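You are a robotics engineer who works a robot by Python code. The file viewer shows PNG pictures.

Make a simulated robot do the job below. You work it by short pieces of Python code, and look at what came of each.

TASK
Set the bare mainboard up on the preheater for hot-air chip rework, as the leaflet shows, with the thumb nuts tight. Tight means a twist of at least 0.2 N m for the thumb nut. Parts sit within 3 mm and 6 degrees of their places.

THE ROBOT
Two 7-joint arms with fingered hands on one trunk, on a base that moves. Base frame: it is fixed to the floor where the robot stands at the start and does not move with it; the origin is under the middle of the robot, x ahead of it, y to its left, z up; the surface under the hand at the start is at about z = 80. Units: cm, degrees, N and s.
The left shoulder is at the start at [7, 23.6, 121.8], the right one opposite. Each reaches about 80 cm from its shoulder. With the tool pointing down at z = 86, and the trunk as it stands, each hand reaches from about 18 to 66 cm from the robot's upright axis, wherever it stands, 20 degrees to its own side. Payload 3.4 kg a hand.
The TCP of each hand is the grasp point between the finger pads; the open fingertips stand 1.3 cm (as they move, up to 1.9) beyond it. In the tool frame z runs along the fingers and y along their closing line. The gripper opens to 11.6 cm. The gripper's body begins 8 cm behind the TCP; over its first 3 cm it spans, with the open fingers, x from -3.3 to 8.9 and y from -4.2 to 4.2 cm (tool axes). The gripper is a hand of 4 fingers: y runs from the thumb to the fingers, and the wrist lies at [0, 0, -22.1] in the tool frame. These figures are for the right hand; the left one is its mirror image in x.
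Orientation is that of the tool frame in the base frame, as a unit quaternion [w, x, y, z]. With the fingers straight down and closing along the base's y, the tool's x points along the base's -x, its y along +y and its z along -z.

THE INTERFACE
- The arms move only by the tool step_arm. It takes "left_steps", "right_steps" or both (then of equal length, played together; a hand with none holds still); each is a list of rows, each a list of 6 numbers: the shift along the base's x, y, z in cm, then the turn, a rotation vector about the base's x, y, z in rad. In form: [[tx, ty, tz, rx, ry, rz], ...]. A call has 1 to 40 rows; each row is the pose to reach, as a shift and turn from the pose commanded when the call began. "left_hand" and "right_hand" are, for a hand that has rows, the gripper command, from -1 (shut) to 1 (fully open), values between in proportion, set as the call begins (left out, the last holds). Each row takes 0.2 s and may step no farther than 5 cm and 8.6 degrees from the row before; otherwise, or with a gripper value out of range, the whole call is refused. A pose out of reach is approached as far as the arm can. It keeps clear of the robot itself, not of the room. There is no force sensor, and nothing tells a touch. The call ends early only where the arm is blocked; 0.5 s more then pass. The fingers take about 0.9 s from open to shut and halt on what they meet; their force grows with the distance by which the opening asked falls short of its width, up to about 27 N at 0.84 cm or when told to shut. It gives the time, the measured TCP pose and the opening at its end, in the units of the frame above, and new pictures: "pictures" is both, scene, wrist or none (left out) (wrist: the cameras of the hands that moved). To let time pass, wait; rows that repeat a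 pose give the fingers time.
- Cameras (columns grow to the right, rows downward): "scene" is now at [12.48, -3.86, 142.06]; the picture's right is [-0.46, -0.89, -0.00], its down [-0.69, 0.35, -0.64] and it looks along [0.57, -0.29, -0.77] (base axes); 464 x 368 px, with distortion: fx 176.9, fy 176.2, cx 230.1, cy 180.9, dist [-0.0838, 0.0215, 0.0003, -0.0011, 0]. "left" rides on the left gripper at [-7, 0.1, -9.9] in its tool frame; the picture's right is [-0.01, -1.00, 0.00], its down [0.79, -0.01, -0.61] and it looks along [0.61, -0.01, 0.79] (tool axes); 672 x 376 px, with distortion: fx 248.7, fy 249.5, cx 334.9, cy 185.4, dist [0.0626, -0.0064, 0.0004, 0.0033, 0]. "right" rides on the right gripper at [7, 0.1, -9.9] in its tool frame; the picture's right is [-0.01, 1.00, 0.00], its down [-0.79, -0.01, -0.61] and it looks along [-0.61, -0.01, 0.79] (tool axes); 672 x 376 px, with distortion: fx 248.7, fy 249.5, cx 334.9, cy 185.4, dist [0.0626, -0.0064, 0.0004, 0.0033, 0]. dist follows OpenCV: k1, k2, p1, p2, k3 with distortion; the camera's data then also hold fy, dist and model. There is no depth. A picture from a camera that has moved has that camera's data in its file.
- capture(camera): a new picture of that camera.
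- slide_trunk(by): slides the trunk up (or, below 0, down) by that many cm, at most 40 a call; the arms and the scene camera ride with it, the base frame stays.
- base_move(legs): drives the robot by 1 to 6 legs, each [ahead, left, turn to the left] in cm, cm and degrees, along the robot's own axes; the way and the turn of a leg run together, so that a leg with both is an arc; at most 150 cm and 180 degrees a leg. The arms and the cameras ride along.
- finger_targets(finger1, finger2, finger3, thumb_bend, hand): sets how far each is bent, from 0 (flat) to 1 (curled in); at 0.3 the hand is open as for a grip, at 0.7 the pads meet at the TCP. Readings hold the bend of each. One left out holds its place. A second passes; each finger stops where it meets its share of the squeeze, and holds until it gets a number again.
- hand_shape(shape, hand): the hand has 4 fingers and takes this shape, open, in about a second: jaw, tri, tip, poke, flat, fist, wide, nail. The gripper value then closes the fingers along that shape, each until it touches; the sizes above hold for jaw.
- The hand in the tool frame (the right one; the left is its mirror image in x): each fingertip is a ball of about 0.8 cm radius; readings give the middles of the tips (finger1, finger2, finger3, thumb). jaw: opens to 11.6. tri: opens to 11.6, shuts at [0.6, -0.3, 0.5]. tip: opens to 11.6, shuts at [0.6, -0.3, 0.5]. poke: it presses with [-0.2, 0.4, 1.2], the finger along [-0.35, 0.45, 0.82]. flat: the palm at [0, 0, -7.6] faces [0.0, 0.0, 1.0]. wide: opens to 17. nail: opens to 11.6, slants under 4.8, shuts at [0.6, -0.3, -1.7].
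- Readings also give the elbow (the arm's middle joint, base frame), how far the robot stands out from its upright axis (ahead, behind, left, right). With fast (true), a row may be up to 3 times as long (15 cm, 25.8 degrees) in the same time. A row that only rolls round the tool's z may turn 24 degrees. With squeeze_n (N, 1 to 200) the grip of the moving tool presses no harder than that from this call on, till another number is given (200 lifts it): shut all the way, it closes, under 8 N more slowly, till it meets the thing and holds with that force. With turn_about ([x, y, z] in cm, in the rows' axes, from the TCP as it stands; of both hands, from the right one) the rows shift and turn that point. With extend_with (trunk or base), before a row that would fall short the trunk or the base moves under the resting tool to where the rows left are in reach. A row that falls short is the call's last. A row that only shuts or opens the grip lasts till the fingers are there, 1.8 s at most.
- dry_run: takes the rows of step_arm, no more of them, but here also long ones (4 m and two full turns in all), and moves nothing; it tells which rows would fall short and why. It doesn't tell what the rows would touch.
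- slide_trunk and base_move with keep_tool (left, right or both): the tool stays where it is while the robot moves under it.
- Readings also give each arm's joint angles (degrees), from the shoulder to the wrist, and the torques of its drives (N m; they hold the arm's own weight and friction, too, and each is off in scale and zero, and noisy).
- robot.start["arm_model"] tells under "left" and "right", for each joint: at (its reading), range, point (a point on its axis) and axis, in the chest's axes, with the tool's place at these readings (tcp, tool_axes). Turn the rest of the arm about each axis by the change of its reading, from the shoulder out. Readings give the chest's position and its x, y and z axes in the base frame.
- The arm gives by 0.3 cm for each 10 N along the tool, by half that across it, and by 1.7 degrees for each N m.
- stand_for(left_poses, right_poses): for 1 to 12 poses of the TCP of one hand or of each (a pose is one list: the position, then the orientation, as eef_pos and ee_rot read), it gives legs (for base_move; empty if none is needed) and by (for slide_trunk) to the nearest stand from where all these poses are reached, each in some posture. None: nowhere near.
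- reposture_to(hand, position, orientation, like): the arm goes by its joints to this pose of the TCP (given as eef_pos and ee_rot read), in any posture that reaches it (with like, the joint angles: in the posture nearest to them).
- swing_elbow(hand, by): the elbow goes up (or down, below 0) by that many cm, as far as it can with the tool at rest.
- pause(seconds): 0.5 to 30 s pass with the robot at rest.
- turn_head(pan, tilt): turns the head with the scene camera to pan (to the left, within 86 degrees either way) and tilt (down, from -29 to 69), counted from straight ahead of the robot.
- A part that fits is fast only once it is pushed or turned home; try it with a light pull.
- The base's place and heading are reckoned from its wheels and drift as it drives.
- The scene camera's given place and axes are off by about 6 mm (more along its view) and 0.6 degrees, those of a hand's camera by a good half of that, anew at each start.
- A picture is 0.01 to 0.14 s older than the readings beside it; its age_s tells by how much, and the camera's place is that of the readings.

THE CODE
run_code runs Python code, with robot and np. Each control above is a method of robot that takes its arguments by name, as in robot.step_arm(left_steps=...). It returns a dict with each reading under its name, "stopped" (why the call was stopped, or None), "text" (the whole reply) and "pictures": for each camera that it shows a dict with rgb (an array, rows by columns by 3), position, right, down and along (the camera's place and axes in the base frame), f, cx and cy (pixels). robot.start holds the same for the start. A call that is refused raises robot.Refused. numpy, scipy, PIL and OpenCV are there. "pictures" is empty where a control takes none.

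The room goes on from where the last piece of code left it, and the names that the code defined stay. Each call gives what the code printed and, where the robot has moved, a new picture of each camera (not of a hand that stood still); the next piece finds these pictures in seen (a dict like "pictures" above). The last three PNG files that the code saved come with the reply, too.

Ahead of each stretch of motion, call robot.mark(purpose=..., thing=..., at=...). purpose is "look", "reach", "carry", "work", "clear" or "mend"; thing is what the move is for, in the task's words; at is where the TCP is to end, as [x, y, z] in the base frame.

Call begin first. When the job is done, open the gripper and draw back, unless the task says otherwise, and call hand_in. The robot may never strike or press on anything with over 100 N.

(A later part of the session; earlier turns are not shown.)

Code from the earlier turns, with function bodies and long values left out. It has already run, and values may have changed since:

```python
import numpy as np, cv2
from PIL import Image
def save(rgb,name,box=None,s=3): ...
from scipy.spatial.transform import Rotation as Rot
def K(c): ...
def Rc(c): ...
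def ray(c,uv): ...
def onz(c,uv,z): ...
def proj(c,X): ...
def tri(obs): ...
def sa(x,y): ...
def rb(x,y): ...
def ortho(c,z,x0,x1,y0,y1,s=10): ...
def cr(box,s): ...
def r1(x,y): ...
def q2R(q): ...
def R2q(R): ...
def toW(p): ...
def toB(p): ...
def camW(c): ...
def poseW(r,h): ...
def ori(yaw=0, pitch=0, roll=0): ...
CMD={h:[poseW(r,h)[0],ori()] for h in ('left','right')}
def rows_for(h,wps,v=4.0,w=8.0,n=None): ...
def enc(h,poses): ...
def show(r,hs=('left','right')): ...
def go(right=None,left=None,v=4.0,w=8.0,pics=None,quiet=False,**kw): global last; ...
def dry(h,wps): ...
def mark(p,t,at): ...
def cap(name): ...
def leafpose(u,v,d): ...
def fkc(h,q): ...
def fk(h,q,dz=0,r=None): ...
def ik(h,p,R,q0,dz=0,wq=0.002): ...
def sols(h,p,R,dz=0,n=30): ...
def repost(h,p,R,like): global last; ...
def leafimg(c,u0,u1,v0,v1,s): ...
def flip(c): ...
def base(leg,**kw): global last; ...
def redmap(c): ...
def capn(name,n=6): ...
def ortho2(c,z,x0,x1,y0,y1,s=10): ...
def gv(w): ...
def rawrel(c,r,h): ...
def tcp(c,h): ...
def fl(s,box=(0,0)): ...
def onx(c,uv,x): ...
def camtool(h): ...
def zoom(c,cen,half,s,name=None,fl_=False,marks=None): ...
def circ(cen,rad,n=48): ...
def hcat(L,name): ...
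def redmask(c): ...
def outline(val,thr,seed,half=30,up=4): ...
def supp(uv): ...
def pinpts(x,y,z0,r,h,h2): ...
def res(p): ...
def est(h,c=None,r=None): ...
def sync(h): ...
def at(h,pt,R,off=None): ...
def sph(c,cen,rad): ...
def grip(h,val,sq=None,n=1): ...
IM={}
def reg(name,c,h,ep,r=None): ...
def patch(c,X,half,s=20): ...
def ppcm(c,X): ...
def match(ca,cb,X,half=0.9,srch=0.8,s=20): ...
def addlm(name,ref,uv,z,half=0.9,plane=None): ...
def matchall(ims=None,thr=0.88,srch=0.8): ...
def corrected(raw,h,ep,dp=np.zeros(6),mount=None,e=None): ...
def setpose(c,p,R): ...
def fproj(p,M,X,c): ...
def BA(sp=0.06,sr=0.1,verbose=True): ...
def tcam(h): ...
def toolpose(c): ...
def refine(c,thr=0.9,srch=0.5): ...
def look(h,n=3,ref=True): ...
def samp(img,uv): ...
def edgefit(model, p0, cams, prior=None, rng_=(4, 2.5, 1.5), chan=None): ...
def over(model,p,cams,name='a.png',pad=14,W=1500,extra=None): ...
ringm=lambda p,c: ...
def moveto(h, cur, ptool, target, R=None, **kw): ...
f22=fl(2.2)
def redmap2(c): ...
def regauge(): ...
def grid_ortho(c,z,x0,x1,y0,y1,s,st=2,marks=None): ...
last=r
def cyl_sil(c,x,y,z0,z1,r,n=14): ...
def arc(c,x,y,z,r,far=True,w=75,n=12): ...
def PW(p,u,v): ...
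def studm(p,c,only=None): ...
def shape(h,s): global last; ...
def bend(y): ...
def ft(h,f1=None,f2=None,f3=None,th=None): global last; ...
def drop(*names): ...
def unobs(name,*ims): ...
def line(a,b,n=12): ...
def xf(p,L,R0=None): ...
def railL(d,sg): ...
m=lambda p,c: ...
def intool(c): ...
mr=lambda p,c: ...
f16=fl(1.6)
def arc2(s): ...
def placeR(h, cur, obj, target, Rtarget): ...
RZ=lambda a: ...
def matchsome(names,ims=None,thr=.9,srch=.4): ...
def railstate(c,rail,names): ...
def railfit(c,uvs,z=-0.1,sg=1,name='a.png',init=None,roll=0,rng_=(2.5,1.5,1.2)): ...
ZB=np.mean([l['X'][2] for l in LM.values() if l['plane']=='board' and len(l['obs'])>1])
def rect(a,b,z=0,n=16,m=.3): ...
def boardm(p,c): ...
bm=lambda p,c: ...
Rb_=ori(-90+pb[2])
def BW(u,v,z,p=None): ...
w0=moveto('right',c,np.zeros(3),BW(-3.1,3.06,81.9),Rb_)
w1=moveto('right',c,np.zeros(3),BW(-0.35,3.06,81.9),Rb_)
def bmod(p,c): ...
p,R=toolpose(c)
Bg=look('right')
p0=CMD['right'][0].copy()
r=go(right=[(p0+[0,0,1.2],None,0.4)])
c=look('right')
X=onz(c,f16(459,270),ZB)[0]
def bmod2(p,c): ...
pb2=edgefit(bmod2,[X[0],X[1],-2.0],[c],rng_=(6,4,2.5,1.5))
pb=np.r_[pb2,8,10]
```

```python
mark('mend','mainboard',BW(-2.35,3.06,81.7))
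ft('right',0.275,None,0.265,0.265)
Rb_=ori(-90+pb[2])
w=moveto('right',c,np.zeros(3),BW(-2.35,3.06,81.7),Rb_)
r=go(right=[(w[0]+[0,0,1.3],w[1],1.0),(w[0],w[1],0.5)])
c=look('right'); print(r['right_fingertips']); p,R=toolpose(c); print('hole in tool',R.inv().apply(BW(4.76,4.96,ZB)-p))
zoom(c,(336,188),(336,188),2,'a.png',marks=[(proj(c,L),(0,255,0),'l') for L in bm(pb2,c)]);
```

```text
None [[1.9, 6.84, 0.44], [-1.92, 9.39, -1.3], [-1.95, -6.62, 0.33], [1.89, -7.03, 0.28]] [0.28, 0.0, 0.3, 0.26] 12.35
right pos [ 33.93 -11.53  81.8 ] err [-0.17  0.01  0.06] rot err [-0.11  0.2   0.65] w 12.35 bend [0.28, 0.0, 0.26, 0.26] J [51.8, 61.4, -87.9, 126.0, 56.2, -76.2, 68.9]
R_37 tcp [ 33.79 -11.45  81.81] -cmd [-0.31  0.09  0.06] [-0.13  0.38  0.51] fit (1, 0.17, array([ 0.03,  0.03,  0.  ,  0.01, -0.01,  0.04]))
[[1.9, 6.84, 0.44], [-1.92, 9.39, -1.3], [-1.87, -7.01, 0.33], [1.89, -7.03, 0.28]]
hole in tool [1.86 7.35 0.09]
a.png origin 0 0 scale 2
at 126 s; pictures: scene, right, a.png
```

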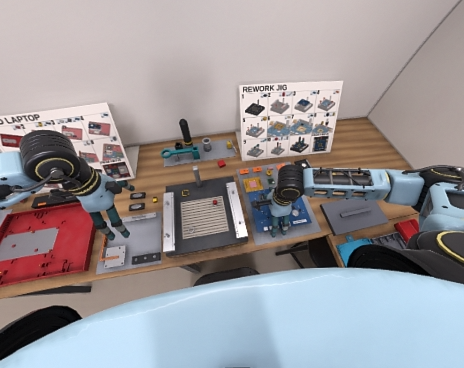

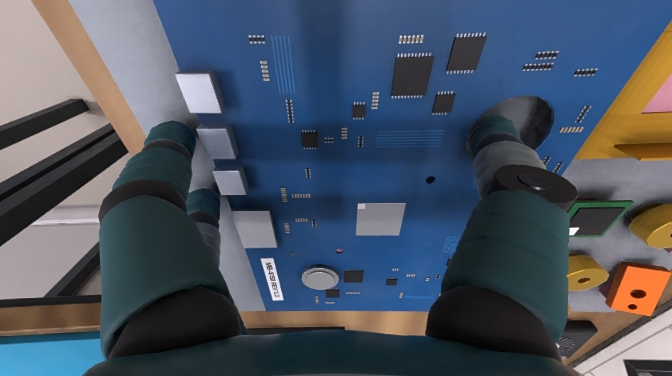

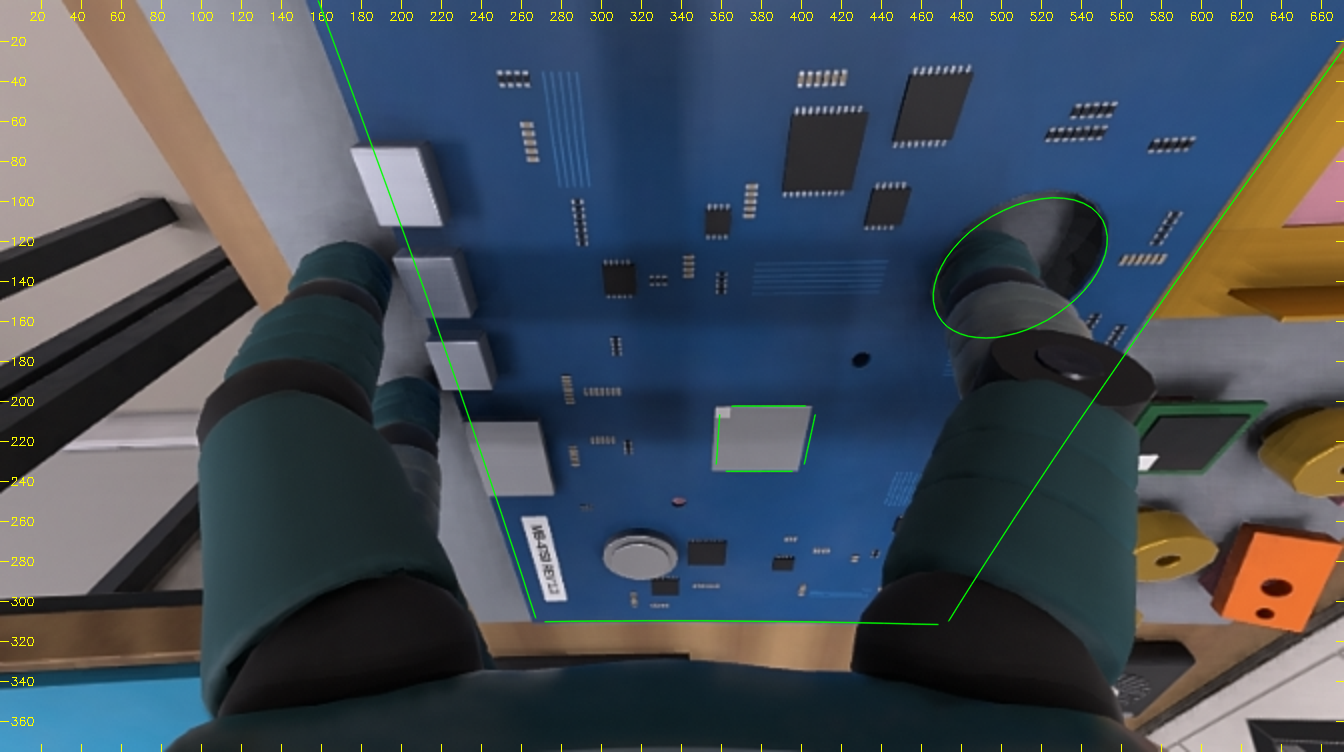

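```python
ft('right',0.37,None,0.36,0.372)
Bg=look('right')
mark('carry','mainboard',[34.2,15.8,87])
p0=CMD['right'][0].copy()
r=go(right=[(p0+[0,0,1.2],None,0.4)]); print(r['right_fingertips'],r['right_joint torques'])
c=look('right'); save(flip(Bg),'a.png',None,1.6); save(flip(c),'b.png',None,1.6)
```

```text
None [[1.86, 7.04, 0.16], [-1.92, 9.39, -1.3], [-1.97, -6.3, 0.41], [1.89, -5.29, 0.38]] [0.25, 0.0, 0.32, 0.4] 10.94
R_38 tcp [ 33.75 -11.47  81.79] -cmd [-0.35  0.07  0.04] [-0.13  0.36  0.42] fit None
right pos [ 33.88 -11.51  82.87] err [-0.22  0.03 -0.07] rot err [-0.11  0.2   0.15] w 10.47 bend [0.31, 0.0, 0.37, 0.37] J [52.6, 62.2, -86.9, 127.5, 57.5, -77.5, 69.4]
[[1.97, 6.39, 0.34], [-1.92, 9.39, -1.3], [-1.96, -5.69, 0.66], [1.98, -5.42, 0.51]] [7.58, 3.11, 4.63, 2.63, -0.13, 0.06, 0.07]
R_39 tcp [ 33.9  -11.5   82.89] -cmd [-0.2   0.04 -0.06] [-0.09  0.13  0.05] fit (1, 0.45, array([-0.01, -0.06,  0.05, -0.05, -0.03, -0.05]))
at 128 s; pictures: scene, right, a.png, b.png
```

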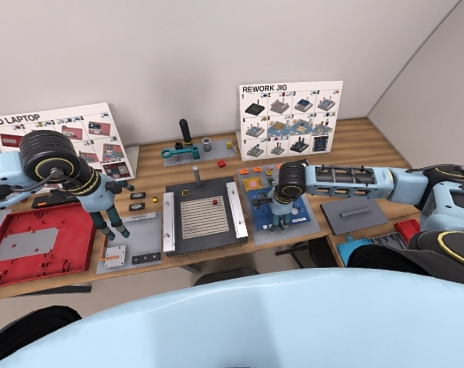

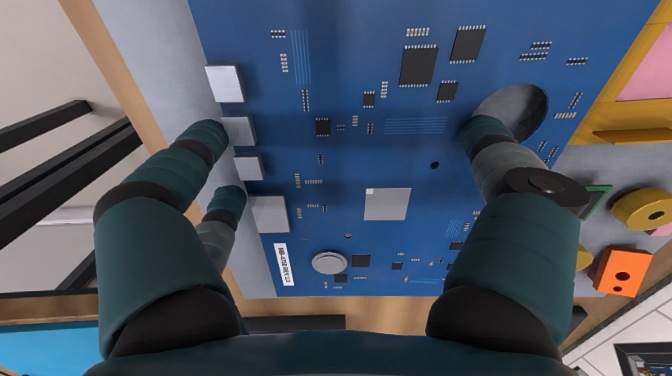

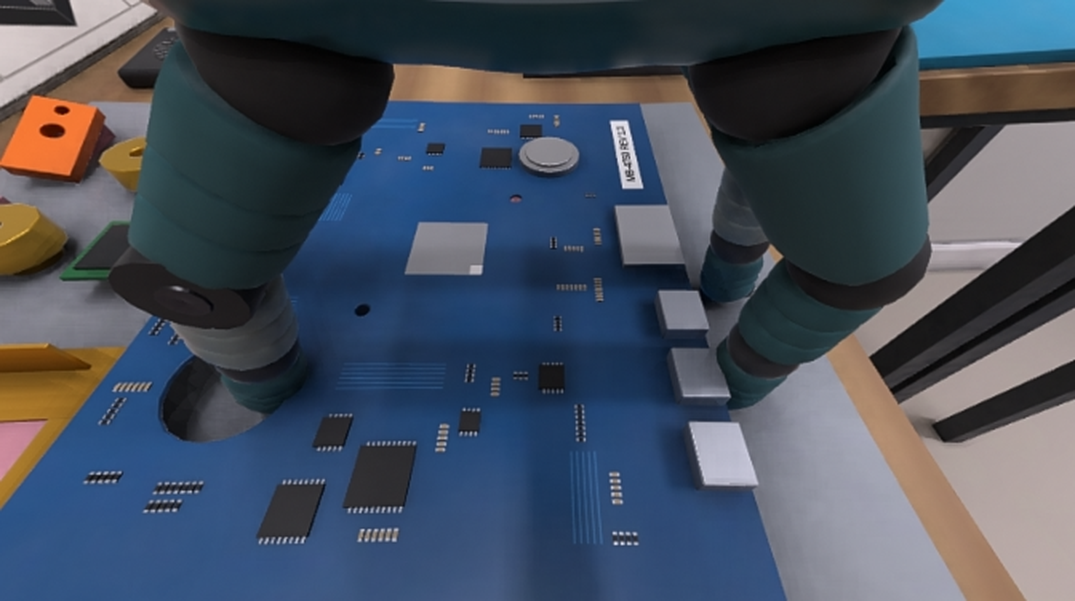

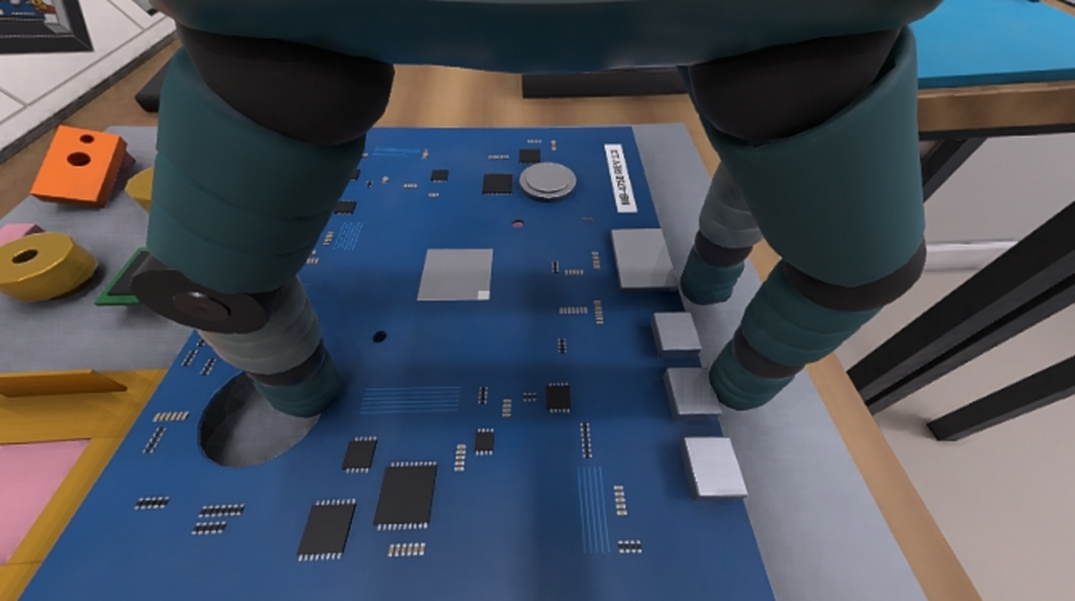

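```python
def bmod6(p,c): return xf(p,[circ([4.76,4.96,0],1.6)[:14],circ([4.76,4.96,0],1.6)[38:],*rect(1.27,1.27),line([8,5.5,0],[8,9,0]),line([-7.5,-10,0],[2,-10,0]),line([-8,-9.5,0],[-8,-4,0]),line([-8,8.2,0],[-8,9.3,0],5),circ([2.0,2.8,0],.22,12),circ([-2.0,-2.8,0],.22,12)])
out=[]
for cc,u in ((IM['R_37'],(379,218)),(Bg,f16(447,248)),(c,f16(456,274))):
    X=onz(cc,u,ZB)[0]; p3=edgefit(bmod2,[X[0],X[1],-1.0],[cc],rng_=(8,6,4))
    p6=edgefit(bmod6,[p3[0],p3[1],ZB,0,0,p3[2]],[cc],rng_=(5,4,2.5,1.5))
    out.append(zoom(cc,(400,150),(250,150),2,marks=[(proj(cc,L),(0,255,0),'l') for L in bmod6(p6,cc)]))
Image.fromarray(np.concatenate(out[1:],0)).save('a.png')
hcat([zoom(IM['R4'],(165,165),(70,55),5),zoom(IM['R4'],(510,165),(70,55),5)],'b.png')
hcat([zoom(IM['R_32'],(105,180),(70,60),5),zoom(IM['R_32'],(570,170),(70,60),5)],'c.png')
```

```text
edgefit [ 36.2  -14.56  -1.3 ] rms 0.53
edgefit [ 36.19 -14.48  81.73  -0.03   0.12  -0.9 ] rms 0.38
edgefit [ 36.83 -14.67  -2.47] rms 0.52
edgefit [ 36.81 -14.58  81.74   0.02   0.23  -2.04] rms 0.37
edgefit [ 36.84 -14.48  -0.86] rms 0.34
edgefit [ 36.85 -14.49  81.64  -0.04   0.01  -0.95] rms 0.37
at 128 s; pictures: a.png, b.png, c.png
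```

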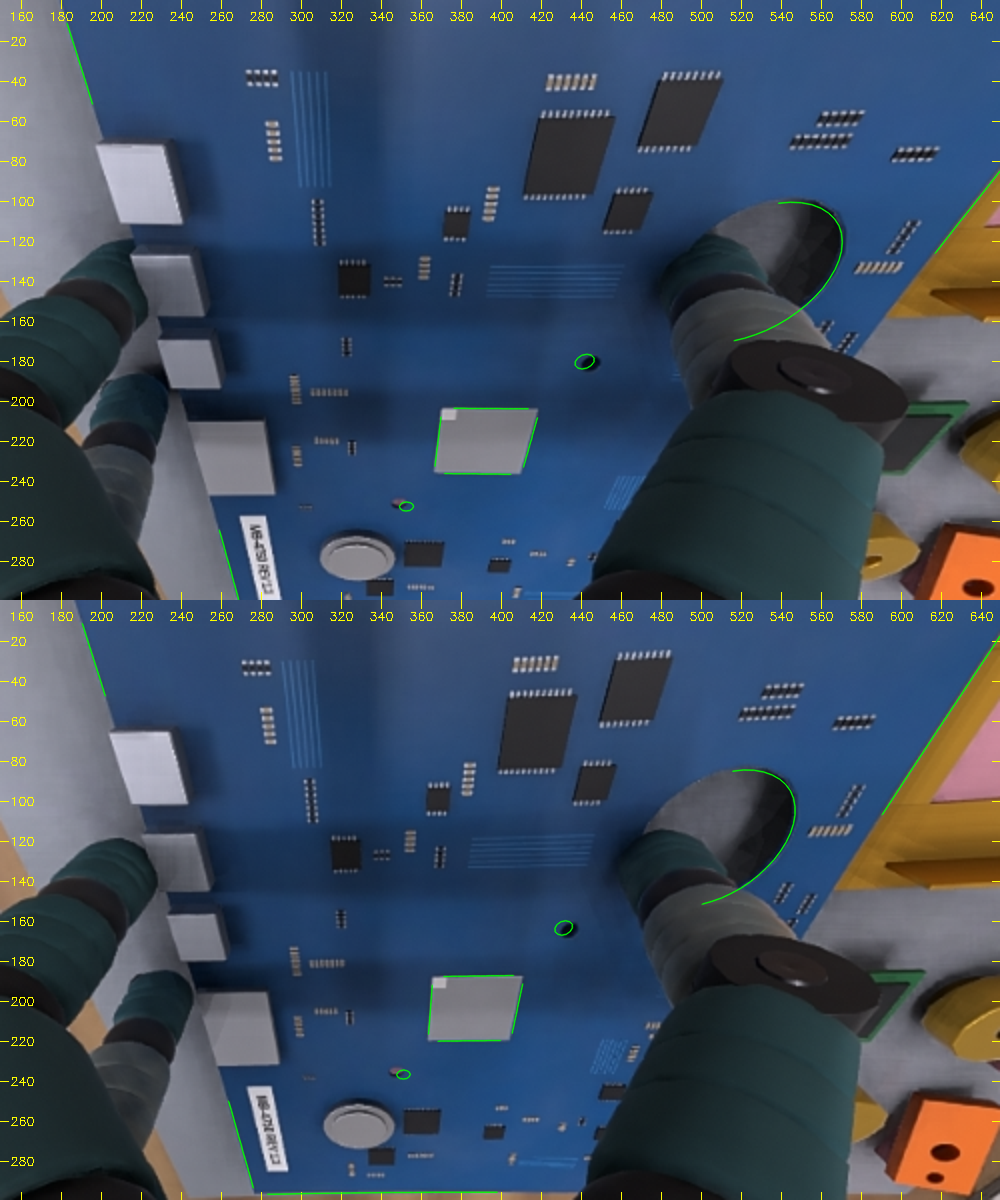

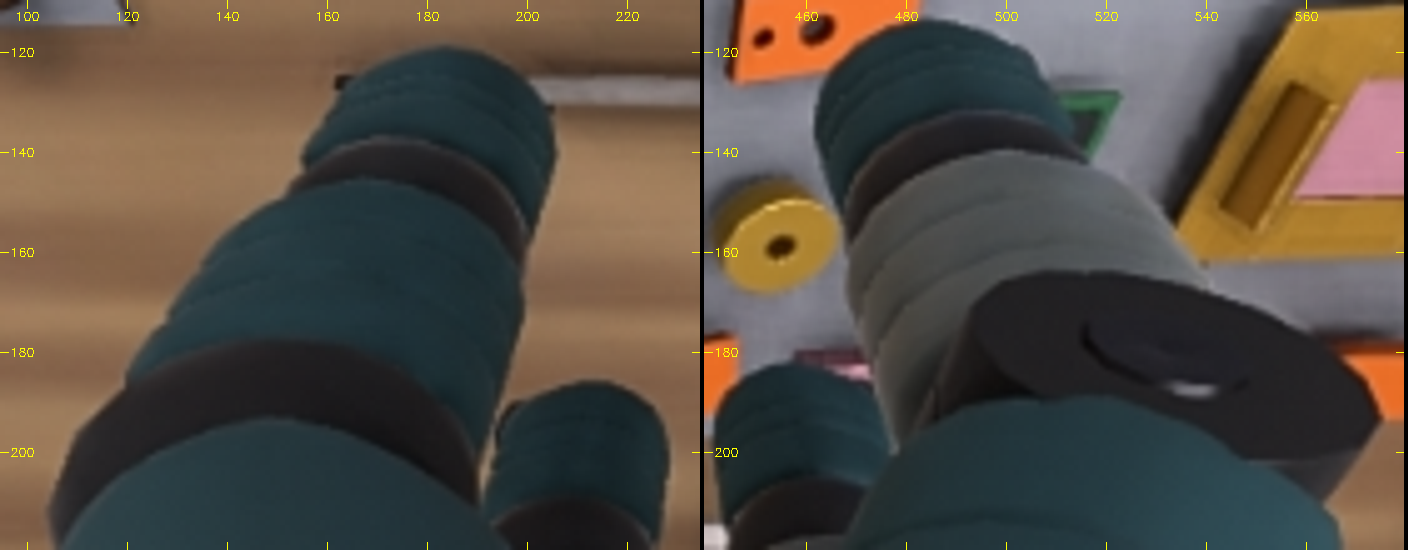

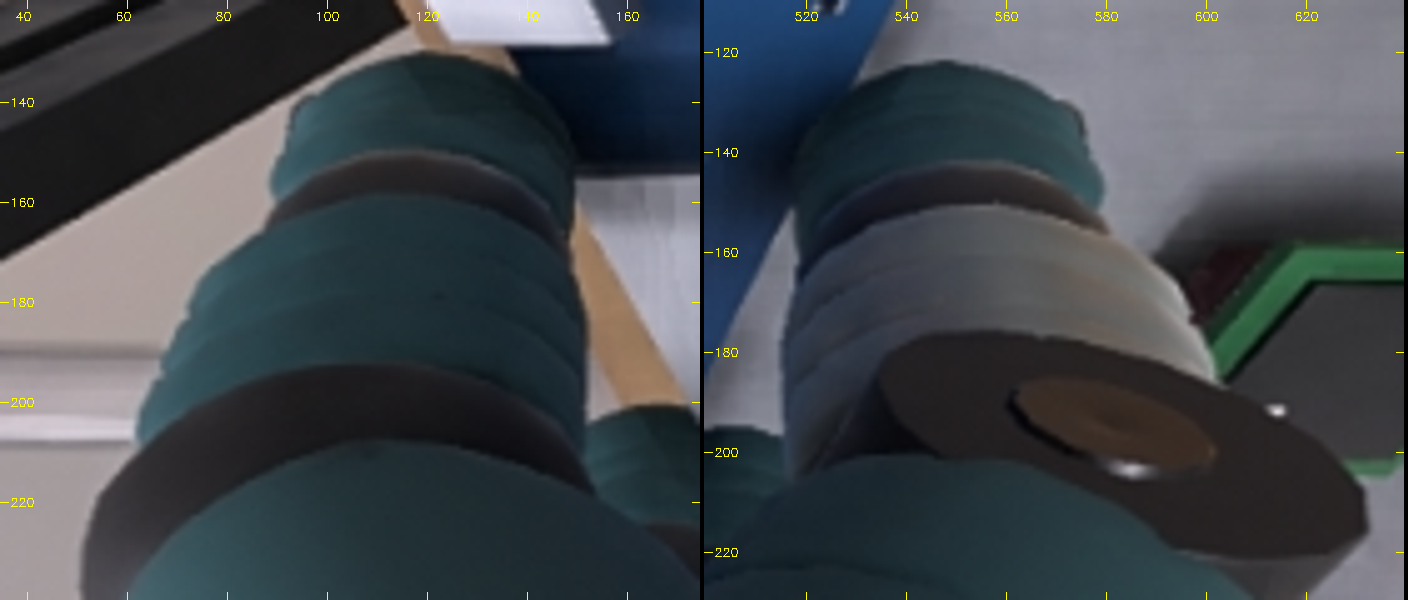

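```python
pb=np.array([36.85,-14.49,-0.95,8,10]); Rb_=ori(-90+pb[2])
G=BW(-2.25,2.86,81.55)
mark('mend','mainboard',G)
ft('right',0.287,None,0.26,0.26)
w=moveto('right',c,np.zeros(3),G,Rb_)
r=go(right=[(w[0]+[0,0,1.3],w[1],1.0),(w[0],w[1],0.5)],squeeze_n=200)
c=look('right'); print(r['right_fingertips'])
X=onz(c,proj(c,BW(0,0,ZB))[0],ZB)[0]
def bmod6(p,c): return xf(p,[circ([4.76,4.96,0],1.6)[:14],circ([4.76,4.96,0],1.6)[42:],*rect(1.27,1.27),line([8,6,0],[8,9,0]),line([-7.5,-10,0],[2,-10,0]),line([-8,-9.5,0],[-8,-4,0]),line([-8,8.2,0],[-8,9.3,0],5)])
def boardfit(c,init,name='a.png',rng_=(6,4,2.5,1.5)):
    # init: (p,R) of the board in the tool frame
    ct=intool(c); mod=lambda p,c_: xf(p,bmod6(np.zeros(6),c_),init[1])
    p=edgefit(mod,np.r_[init[0],0,0,0],[ct],rng_=rng_); o=(p[:3],Rot.from_rotvec(np.radians(p[3:]))*init[1])
    zoom(ct,(400,160),(260,160),2,name,marks=[(proj(ct,L),(0,255,0),'l') for L in mod(p,ct)])
    pt,Rt=toolpose(c); print('board W',pt+Rt.apply(o[0]),(Rt*o[1]).as_euler('xyz',degrees=True),'in tool',o[0]); return o
pt,Rt=toolpose(c); brd=boardfit(c,(Rt.inv().apply(BW(0,0,ZB)-pt),Rt.inv()*RZ(pb[2])))
print('hole',brd[0]+brd[1].apply([4.76,4.96,0]),'front A,B',brd[0]+brd[1].apply([[-8,4.76,0],[-8,.96,0]]))
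```

```text
None [[1.95, 6.85, 0.46], [-1.92, 9.39, -1.3], [-1.9, -6.88, 0.4], [1.87, -6.96, 0.43]] [0.28, 0.0, 0.27, 0.19] 12.21
right pos [ 34.66 -11.64  81.46] err [-0.19 -0.   -0.15] rot err [0.07 0.14 0.45] w 12.21 bend [0.28, 0.0, 0.27, 0.19] J [51.6, 60.9, -87.2, 124.3, 56.5, -75.6, 67.8]
R_40 tcp [ 34.73 -11.42  81.47] -cmd [-0.12  0.22 -0.14] [0.02 0.15 0.36] fit None
[[1.95, 6.85, 0.46], [-1.92, 9.39, -1.3], [-1.9, -6.9, 0.28], [1.87, -6.96, 0.43]]
edgefit [-2.92  2.24 -0.19 -0.13 -0.08  0.3 ] rms 0.31
a.png origin 140 0 scale 2
board W [ 36.93 -14.36  81.65] [-0.08 -0.13 -1.25] in tool [-2.92  2.24 -0.19]
hole [ 1.99  7.05 -0.18] front A,B [[ 1.93 -5.71 -0.15]
 [-1.87 -5.75 -0.16]]
at 131 s; pictures: scene, right, a.png
```

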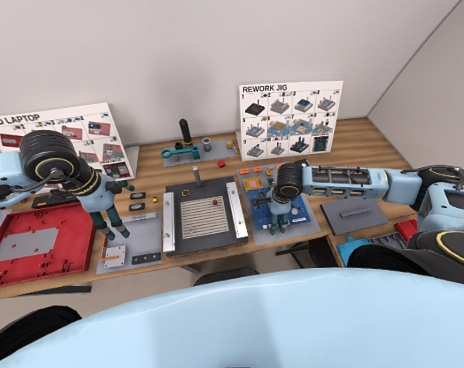

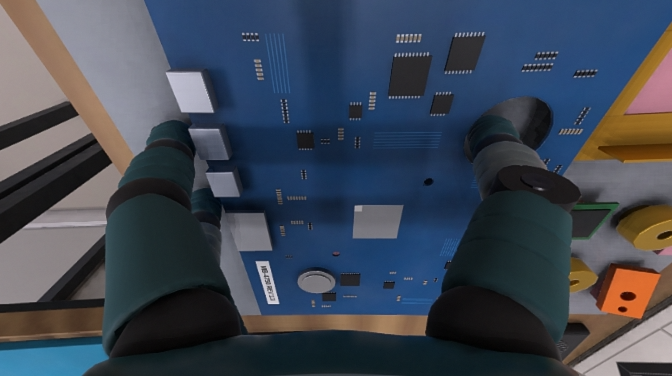

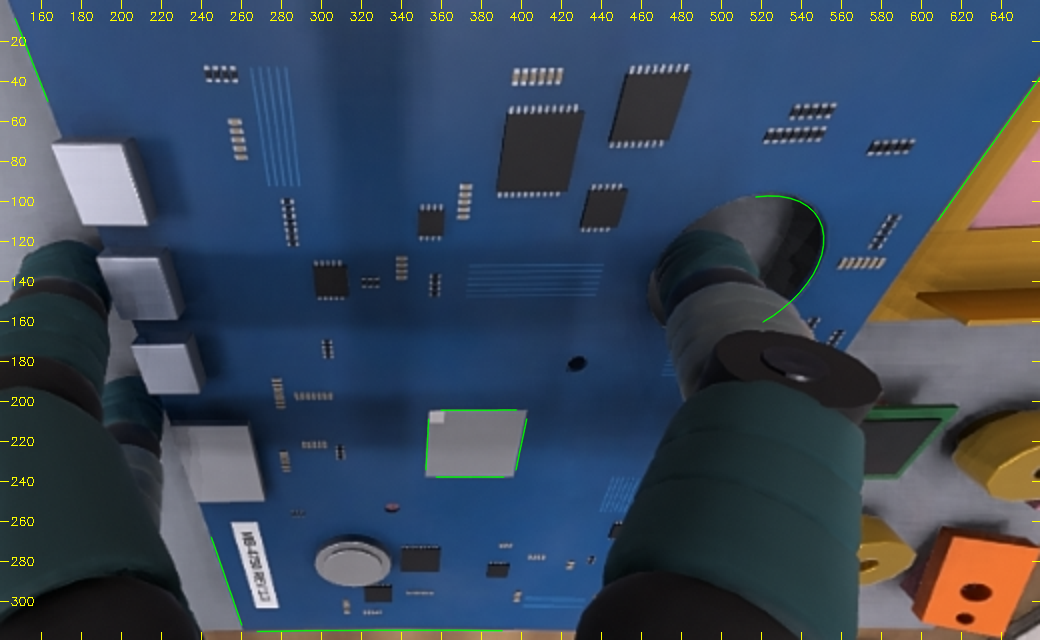

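```python
import inspect
c=look('right')
save(flip(c),'a.png',None,2.2)
s=cap('scene')
save(s['rgb'],'b.png',None,3)
o=boardfit(c,brd,'c.png')
```

```text
R_41 tcp [ 34.73 -11.42  81.47] -cmd [-0.12  0.22 -0.14] [0.02 0.15 0.36] fit None
edgefit [-2.92  2.24 -0.19 -0.    0.    0.  ] rms 0.31
c.png origin 140 0 scale 2
board W [ 36.93 -14.36  81.65] [-0.08 -0.13 -1.25] in tool [-2.92  2.24 -0.19]
at 131 s; pictures: a.png, b.png, c.png
```

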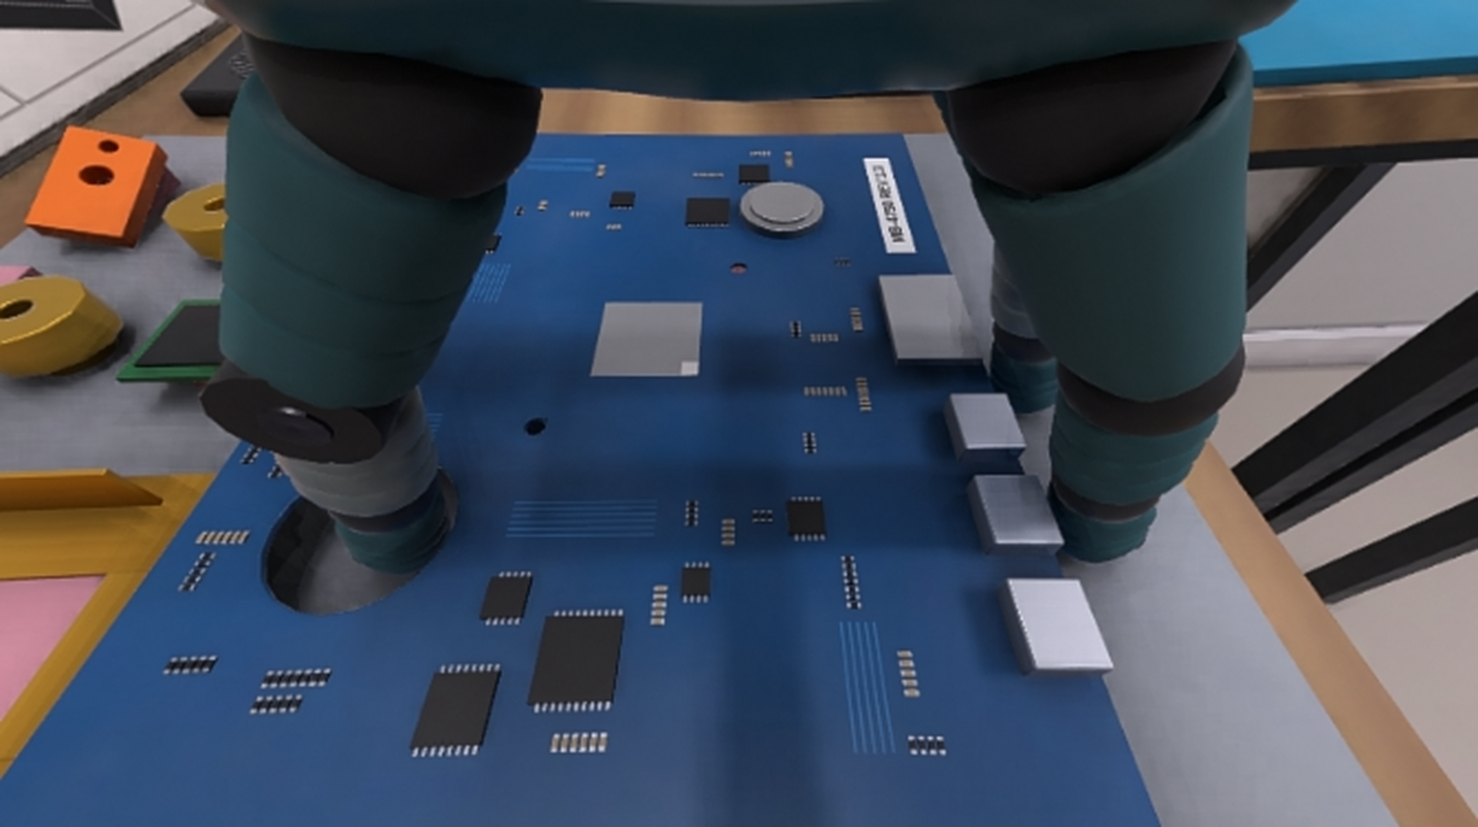

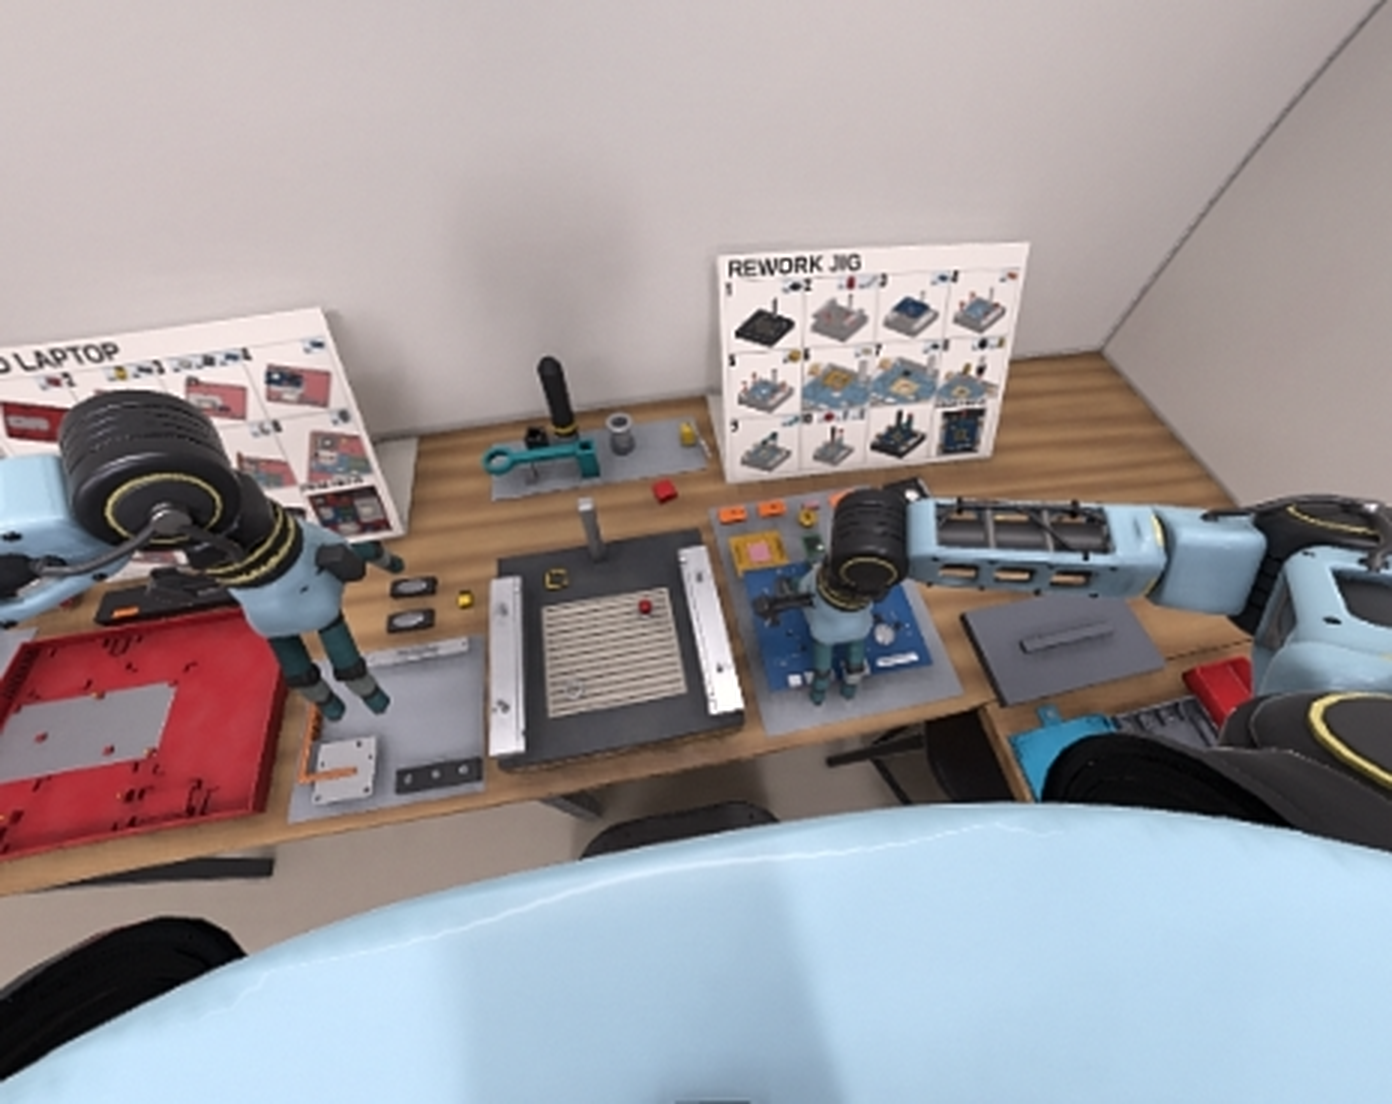

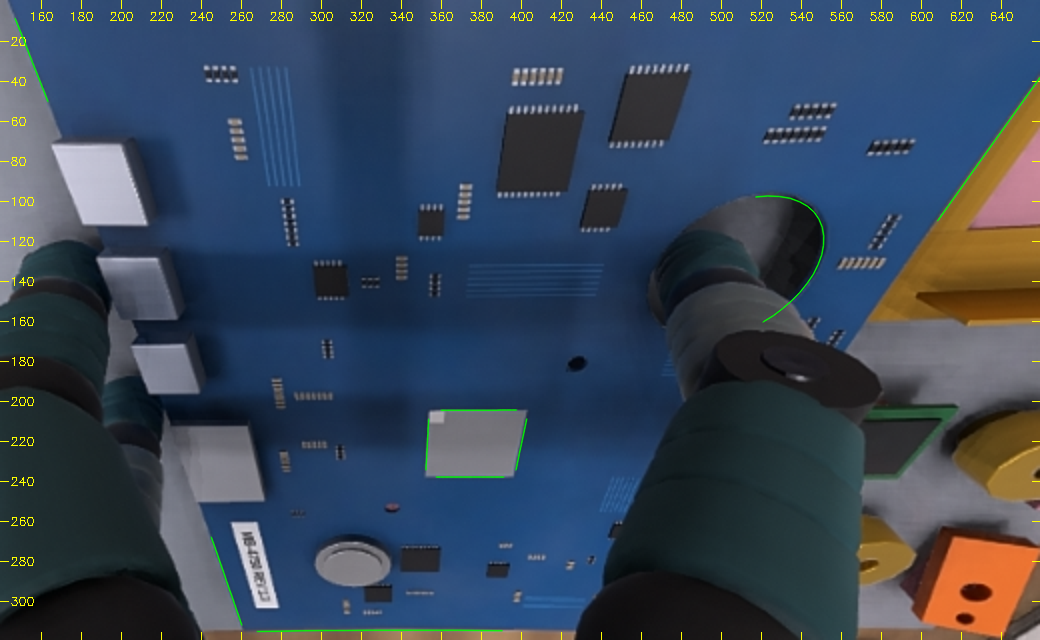

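```python
mark('reach','mainboard',[34.73,-11.6,81.47])
p,R=CMD['right']
go(right=[(p+[0,-0.17,0],R)])
ft('right',f3=0.305,th=0.235)
c=look('right'); o=boardfit(c,brd,'c.png')
save(flip(c),'a.png',None,2.2)
```

```text
right pos [ 34.69 -11.88  81.43] err [-0.16 -0.08 -0.18] rot err [0.14 0.23 0.28] w 12.21 bend [0.28, 0.0, 0.27, 0.19] J [51.5, 61.2, -87.3, 124.4, 56.4, -75.3, 67.6]
None [[1.95, 6.85, 0.46], [-1.92, 9.39, -1.3], [-1.94, -6.76, 0.38], [1.88, -7.35, 0.19]] [0.28, 0.0, 0.29, 0.24] 12.57
R_42 tcp [ 34.71 -11.72  81.42] -cmd [-0.13  0.09 -0.19] [0.01 0.15 0.34] fit None
edgefit [-2.76  2.3  -0.22  0.13  0.05  0.03] rms 0.3
c.png origin 140 0 scale 2
board W [ 36.98 -14.5   81.63] [-0.05 -0.01 -1.31] in tool [-2.76  2.3  -0.22]
at 133 s; pictures: scene, right, c.png, a.png
```

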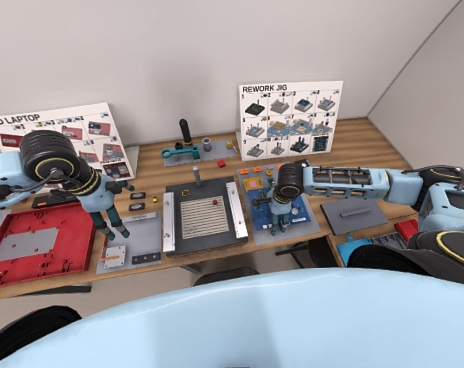

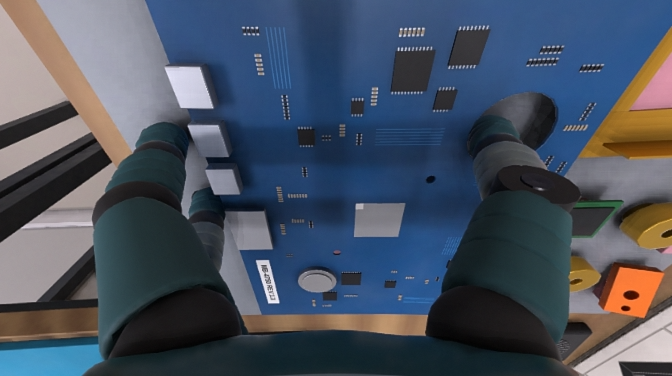

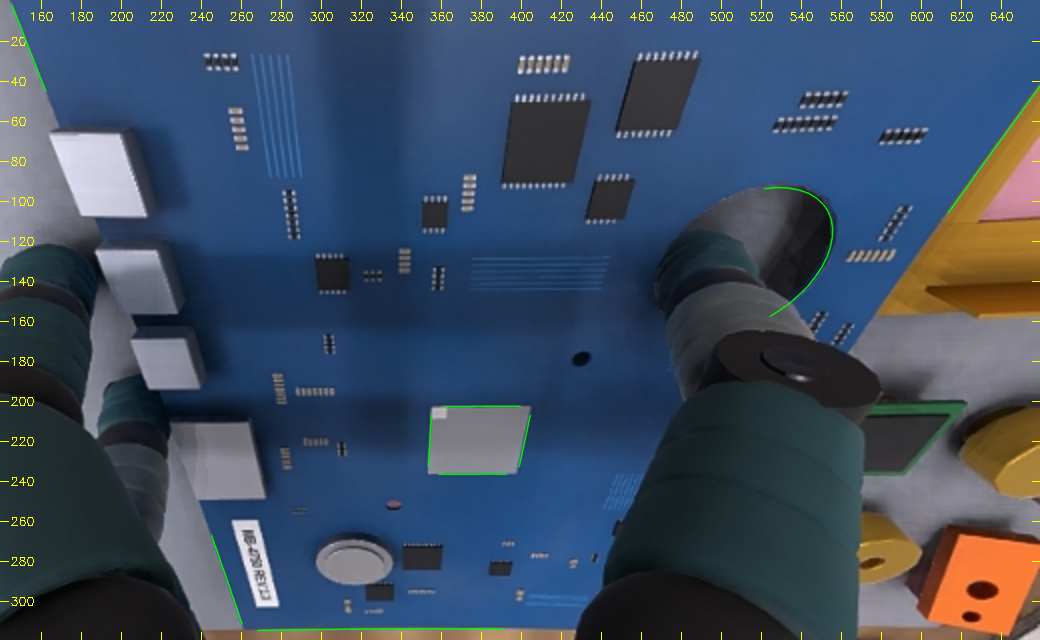

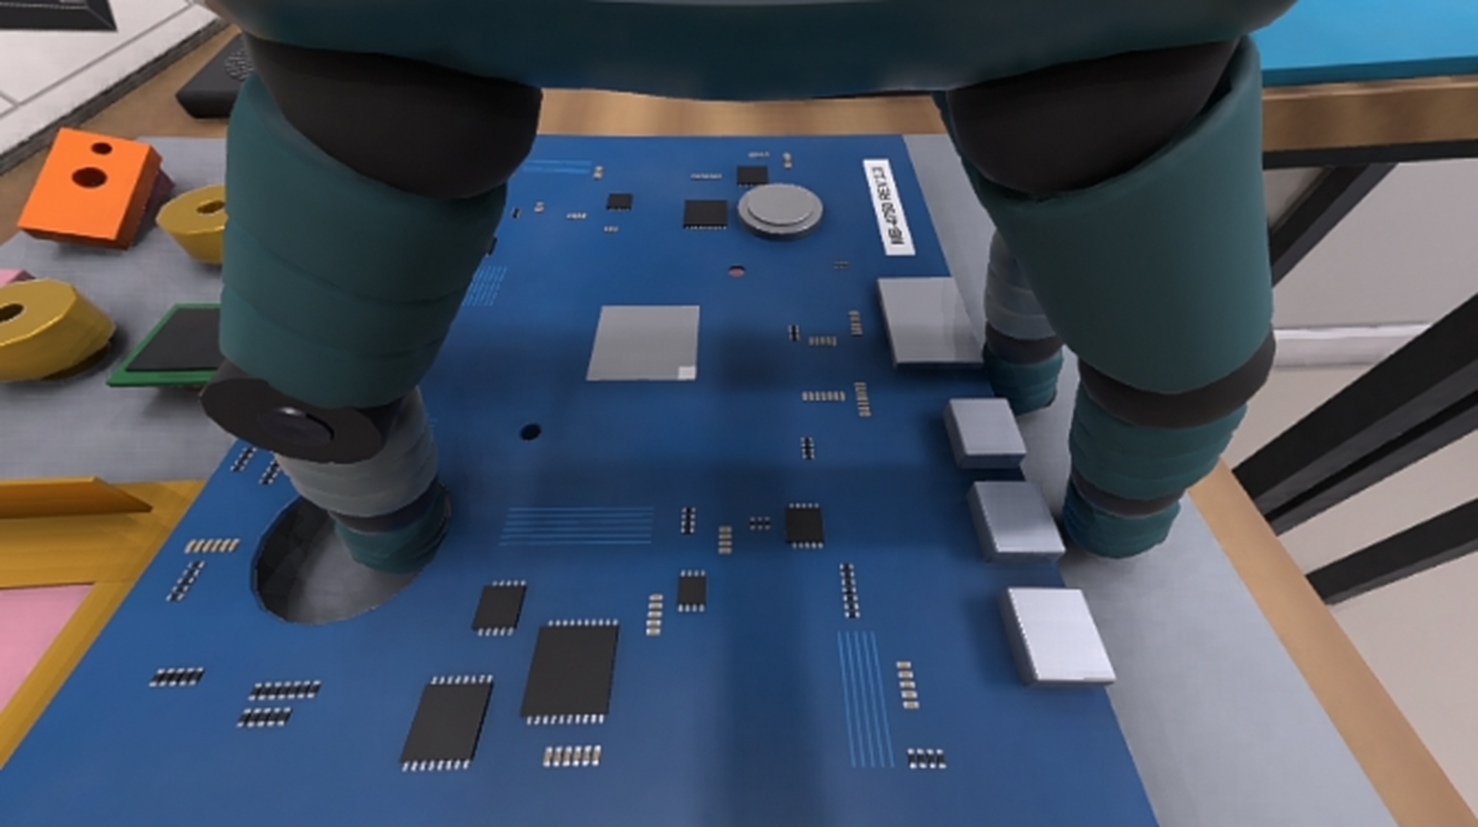

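```python
a=grid_ortho(c,82.2,26,34,-20,-4,60,1)
b=grid_ortho(c,81.63,26,34,-20,-4,60,1)
Image.fromarray(np.concatenate([a,b],0)).save('a.png')
pt,Rt=toolpose(c)
for t in last['right_fingertips']: print(pt+Rt.apply(t))
```

```text
[41.59 -9.84 80.96]
[ 44.08 -13.75  82.71]
[ 27.93 -13.58  81.04]
[27.39 -9.75 81.23]
at 133 s; pictures: a.png
```

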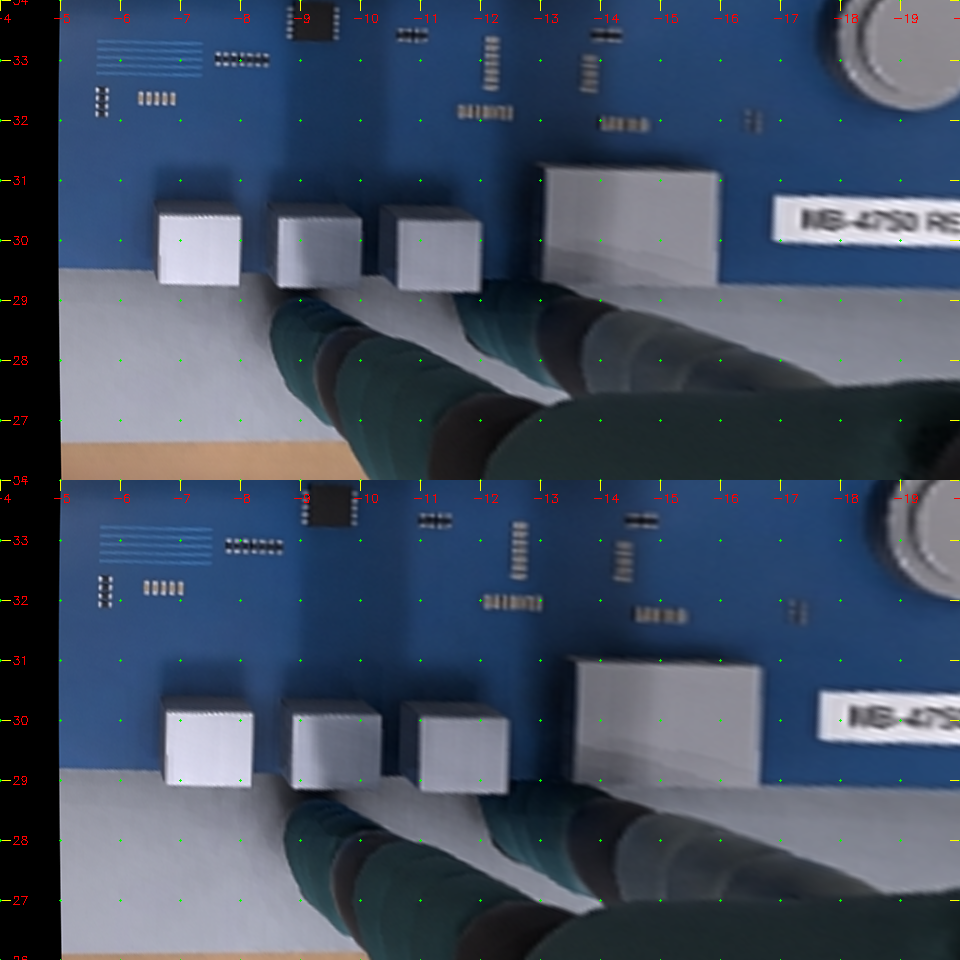

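```python
ft('right',f1=0.42,f3=0.36,th=0.33)
c=look('right'); o=boardfit(c,o,'c.png')
save(flip(c),'a.png',None,2.2)
print(last['right_joint torques'])
```

```text
None [[1.92, 6.5, 0.31], [-1.92, 9.39, -1.3], [-1.82, -6.22, 0.32], [1.91, -6.04, 0.46]] [0.31, 0.0, 0.33, 0.33] 11.11
R_43 tcp [ 34.66 -11.71  81.43] -cmd [-0.19  0.1  -0.17] [0.05 0.16 0.32] fit None
edgefit [-2.76  2.51 -0.21  0.03 -0.02 -0.03] rms 0.31
c.png origin 140 0 scale 2
board W [ 37.14 -14.5   81.63] [-0.02  0.03 -1.29] in tool [-2.76  2.51 -0.21]
[9.0, 2.63, 5.01, 2.19, -0.27, 0.18, -0.01]
at 134 s; pictures: scene, right, c.png, a.png
```

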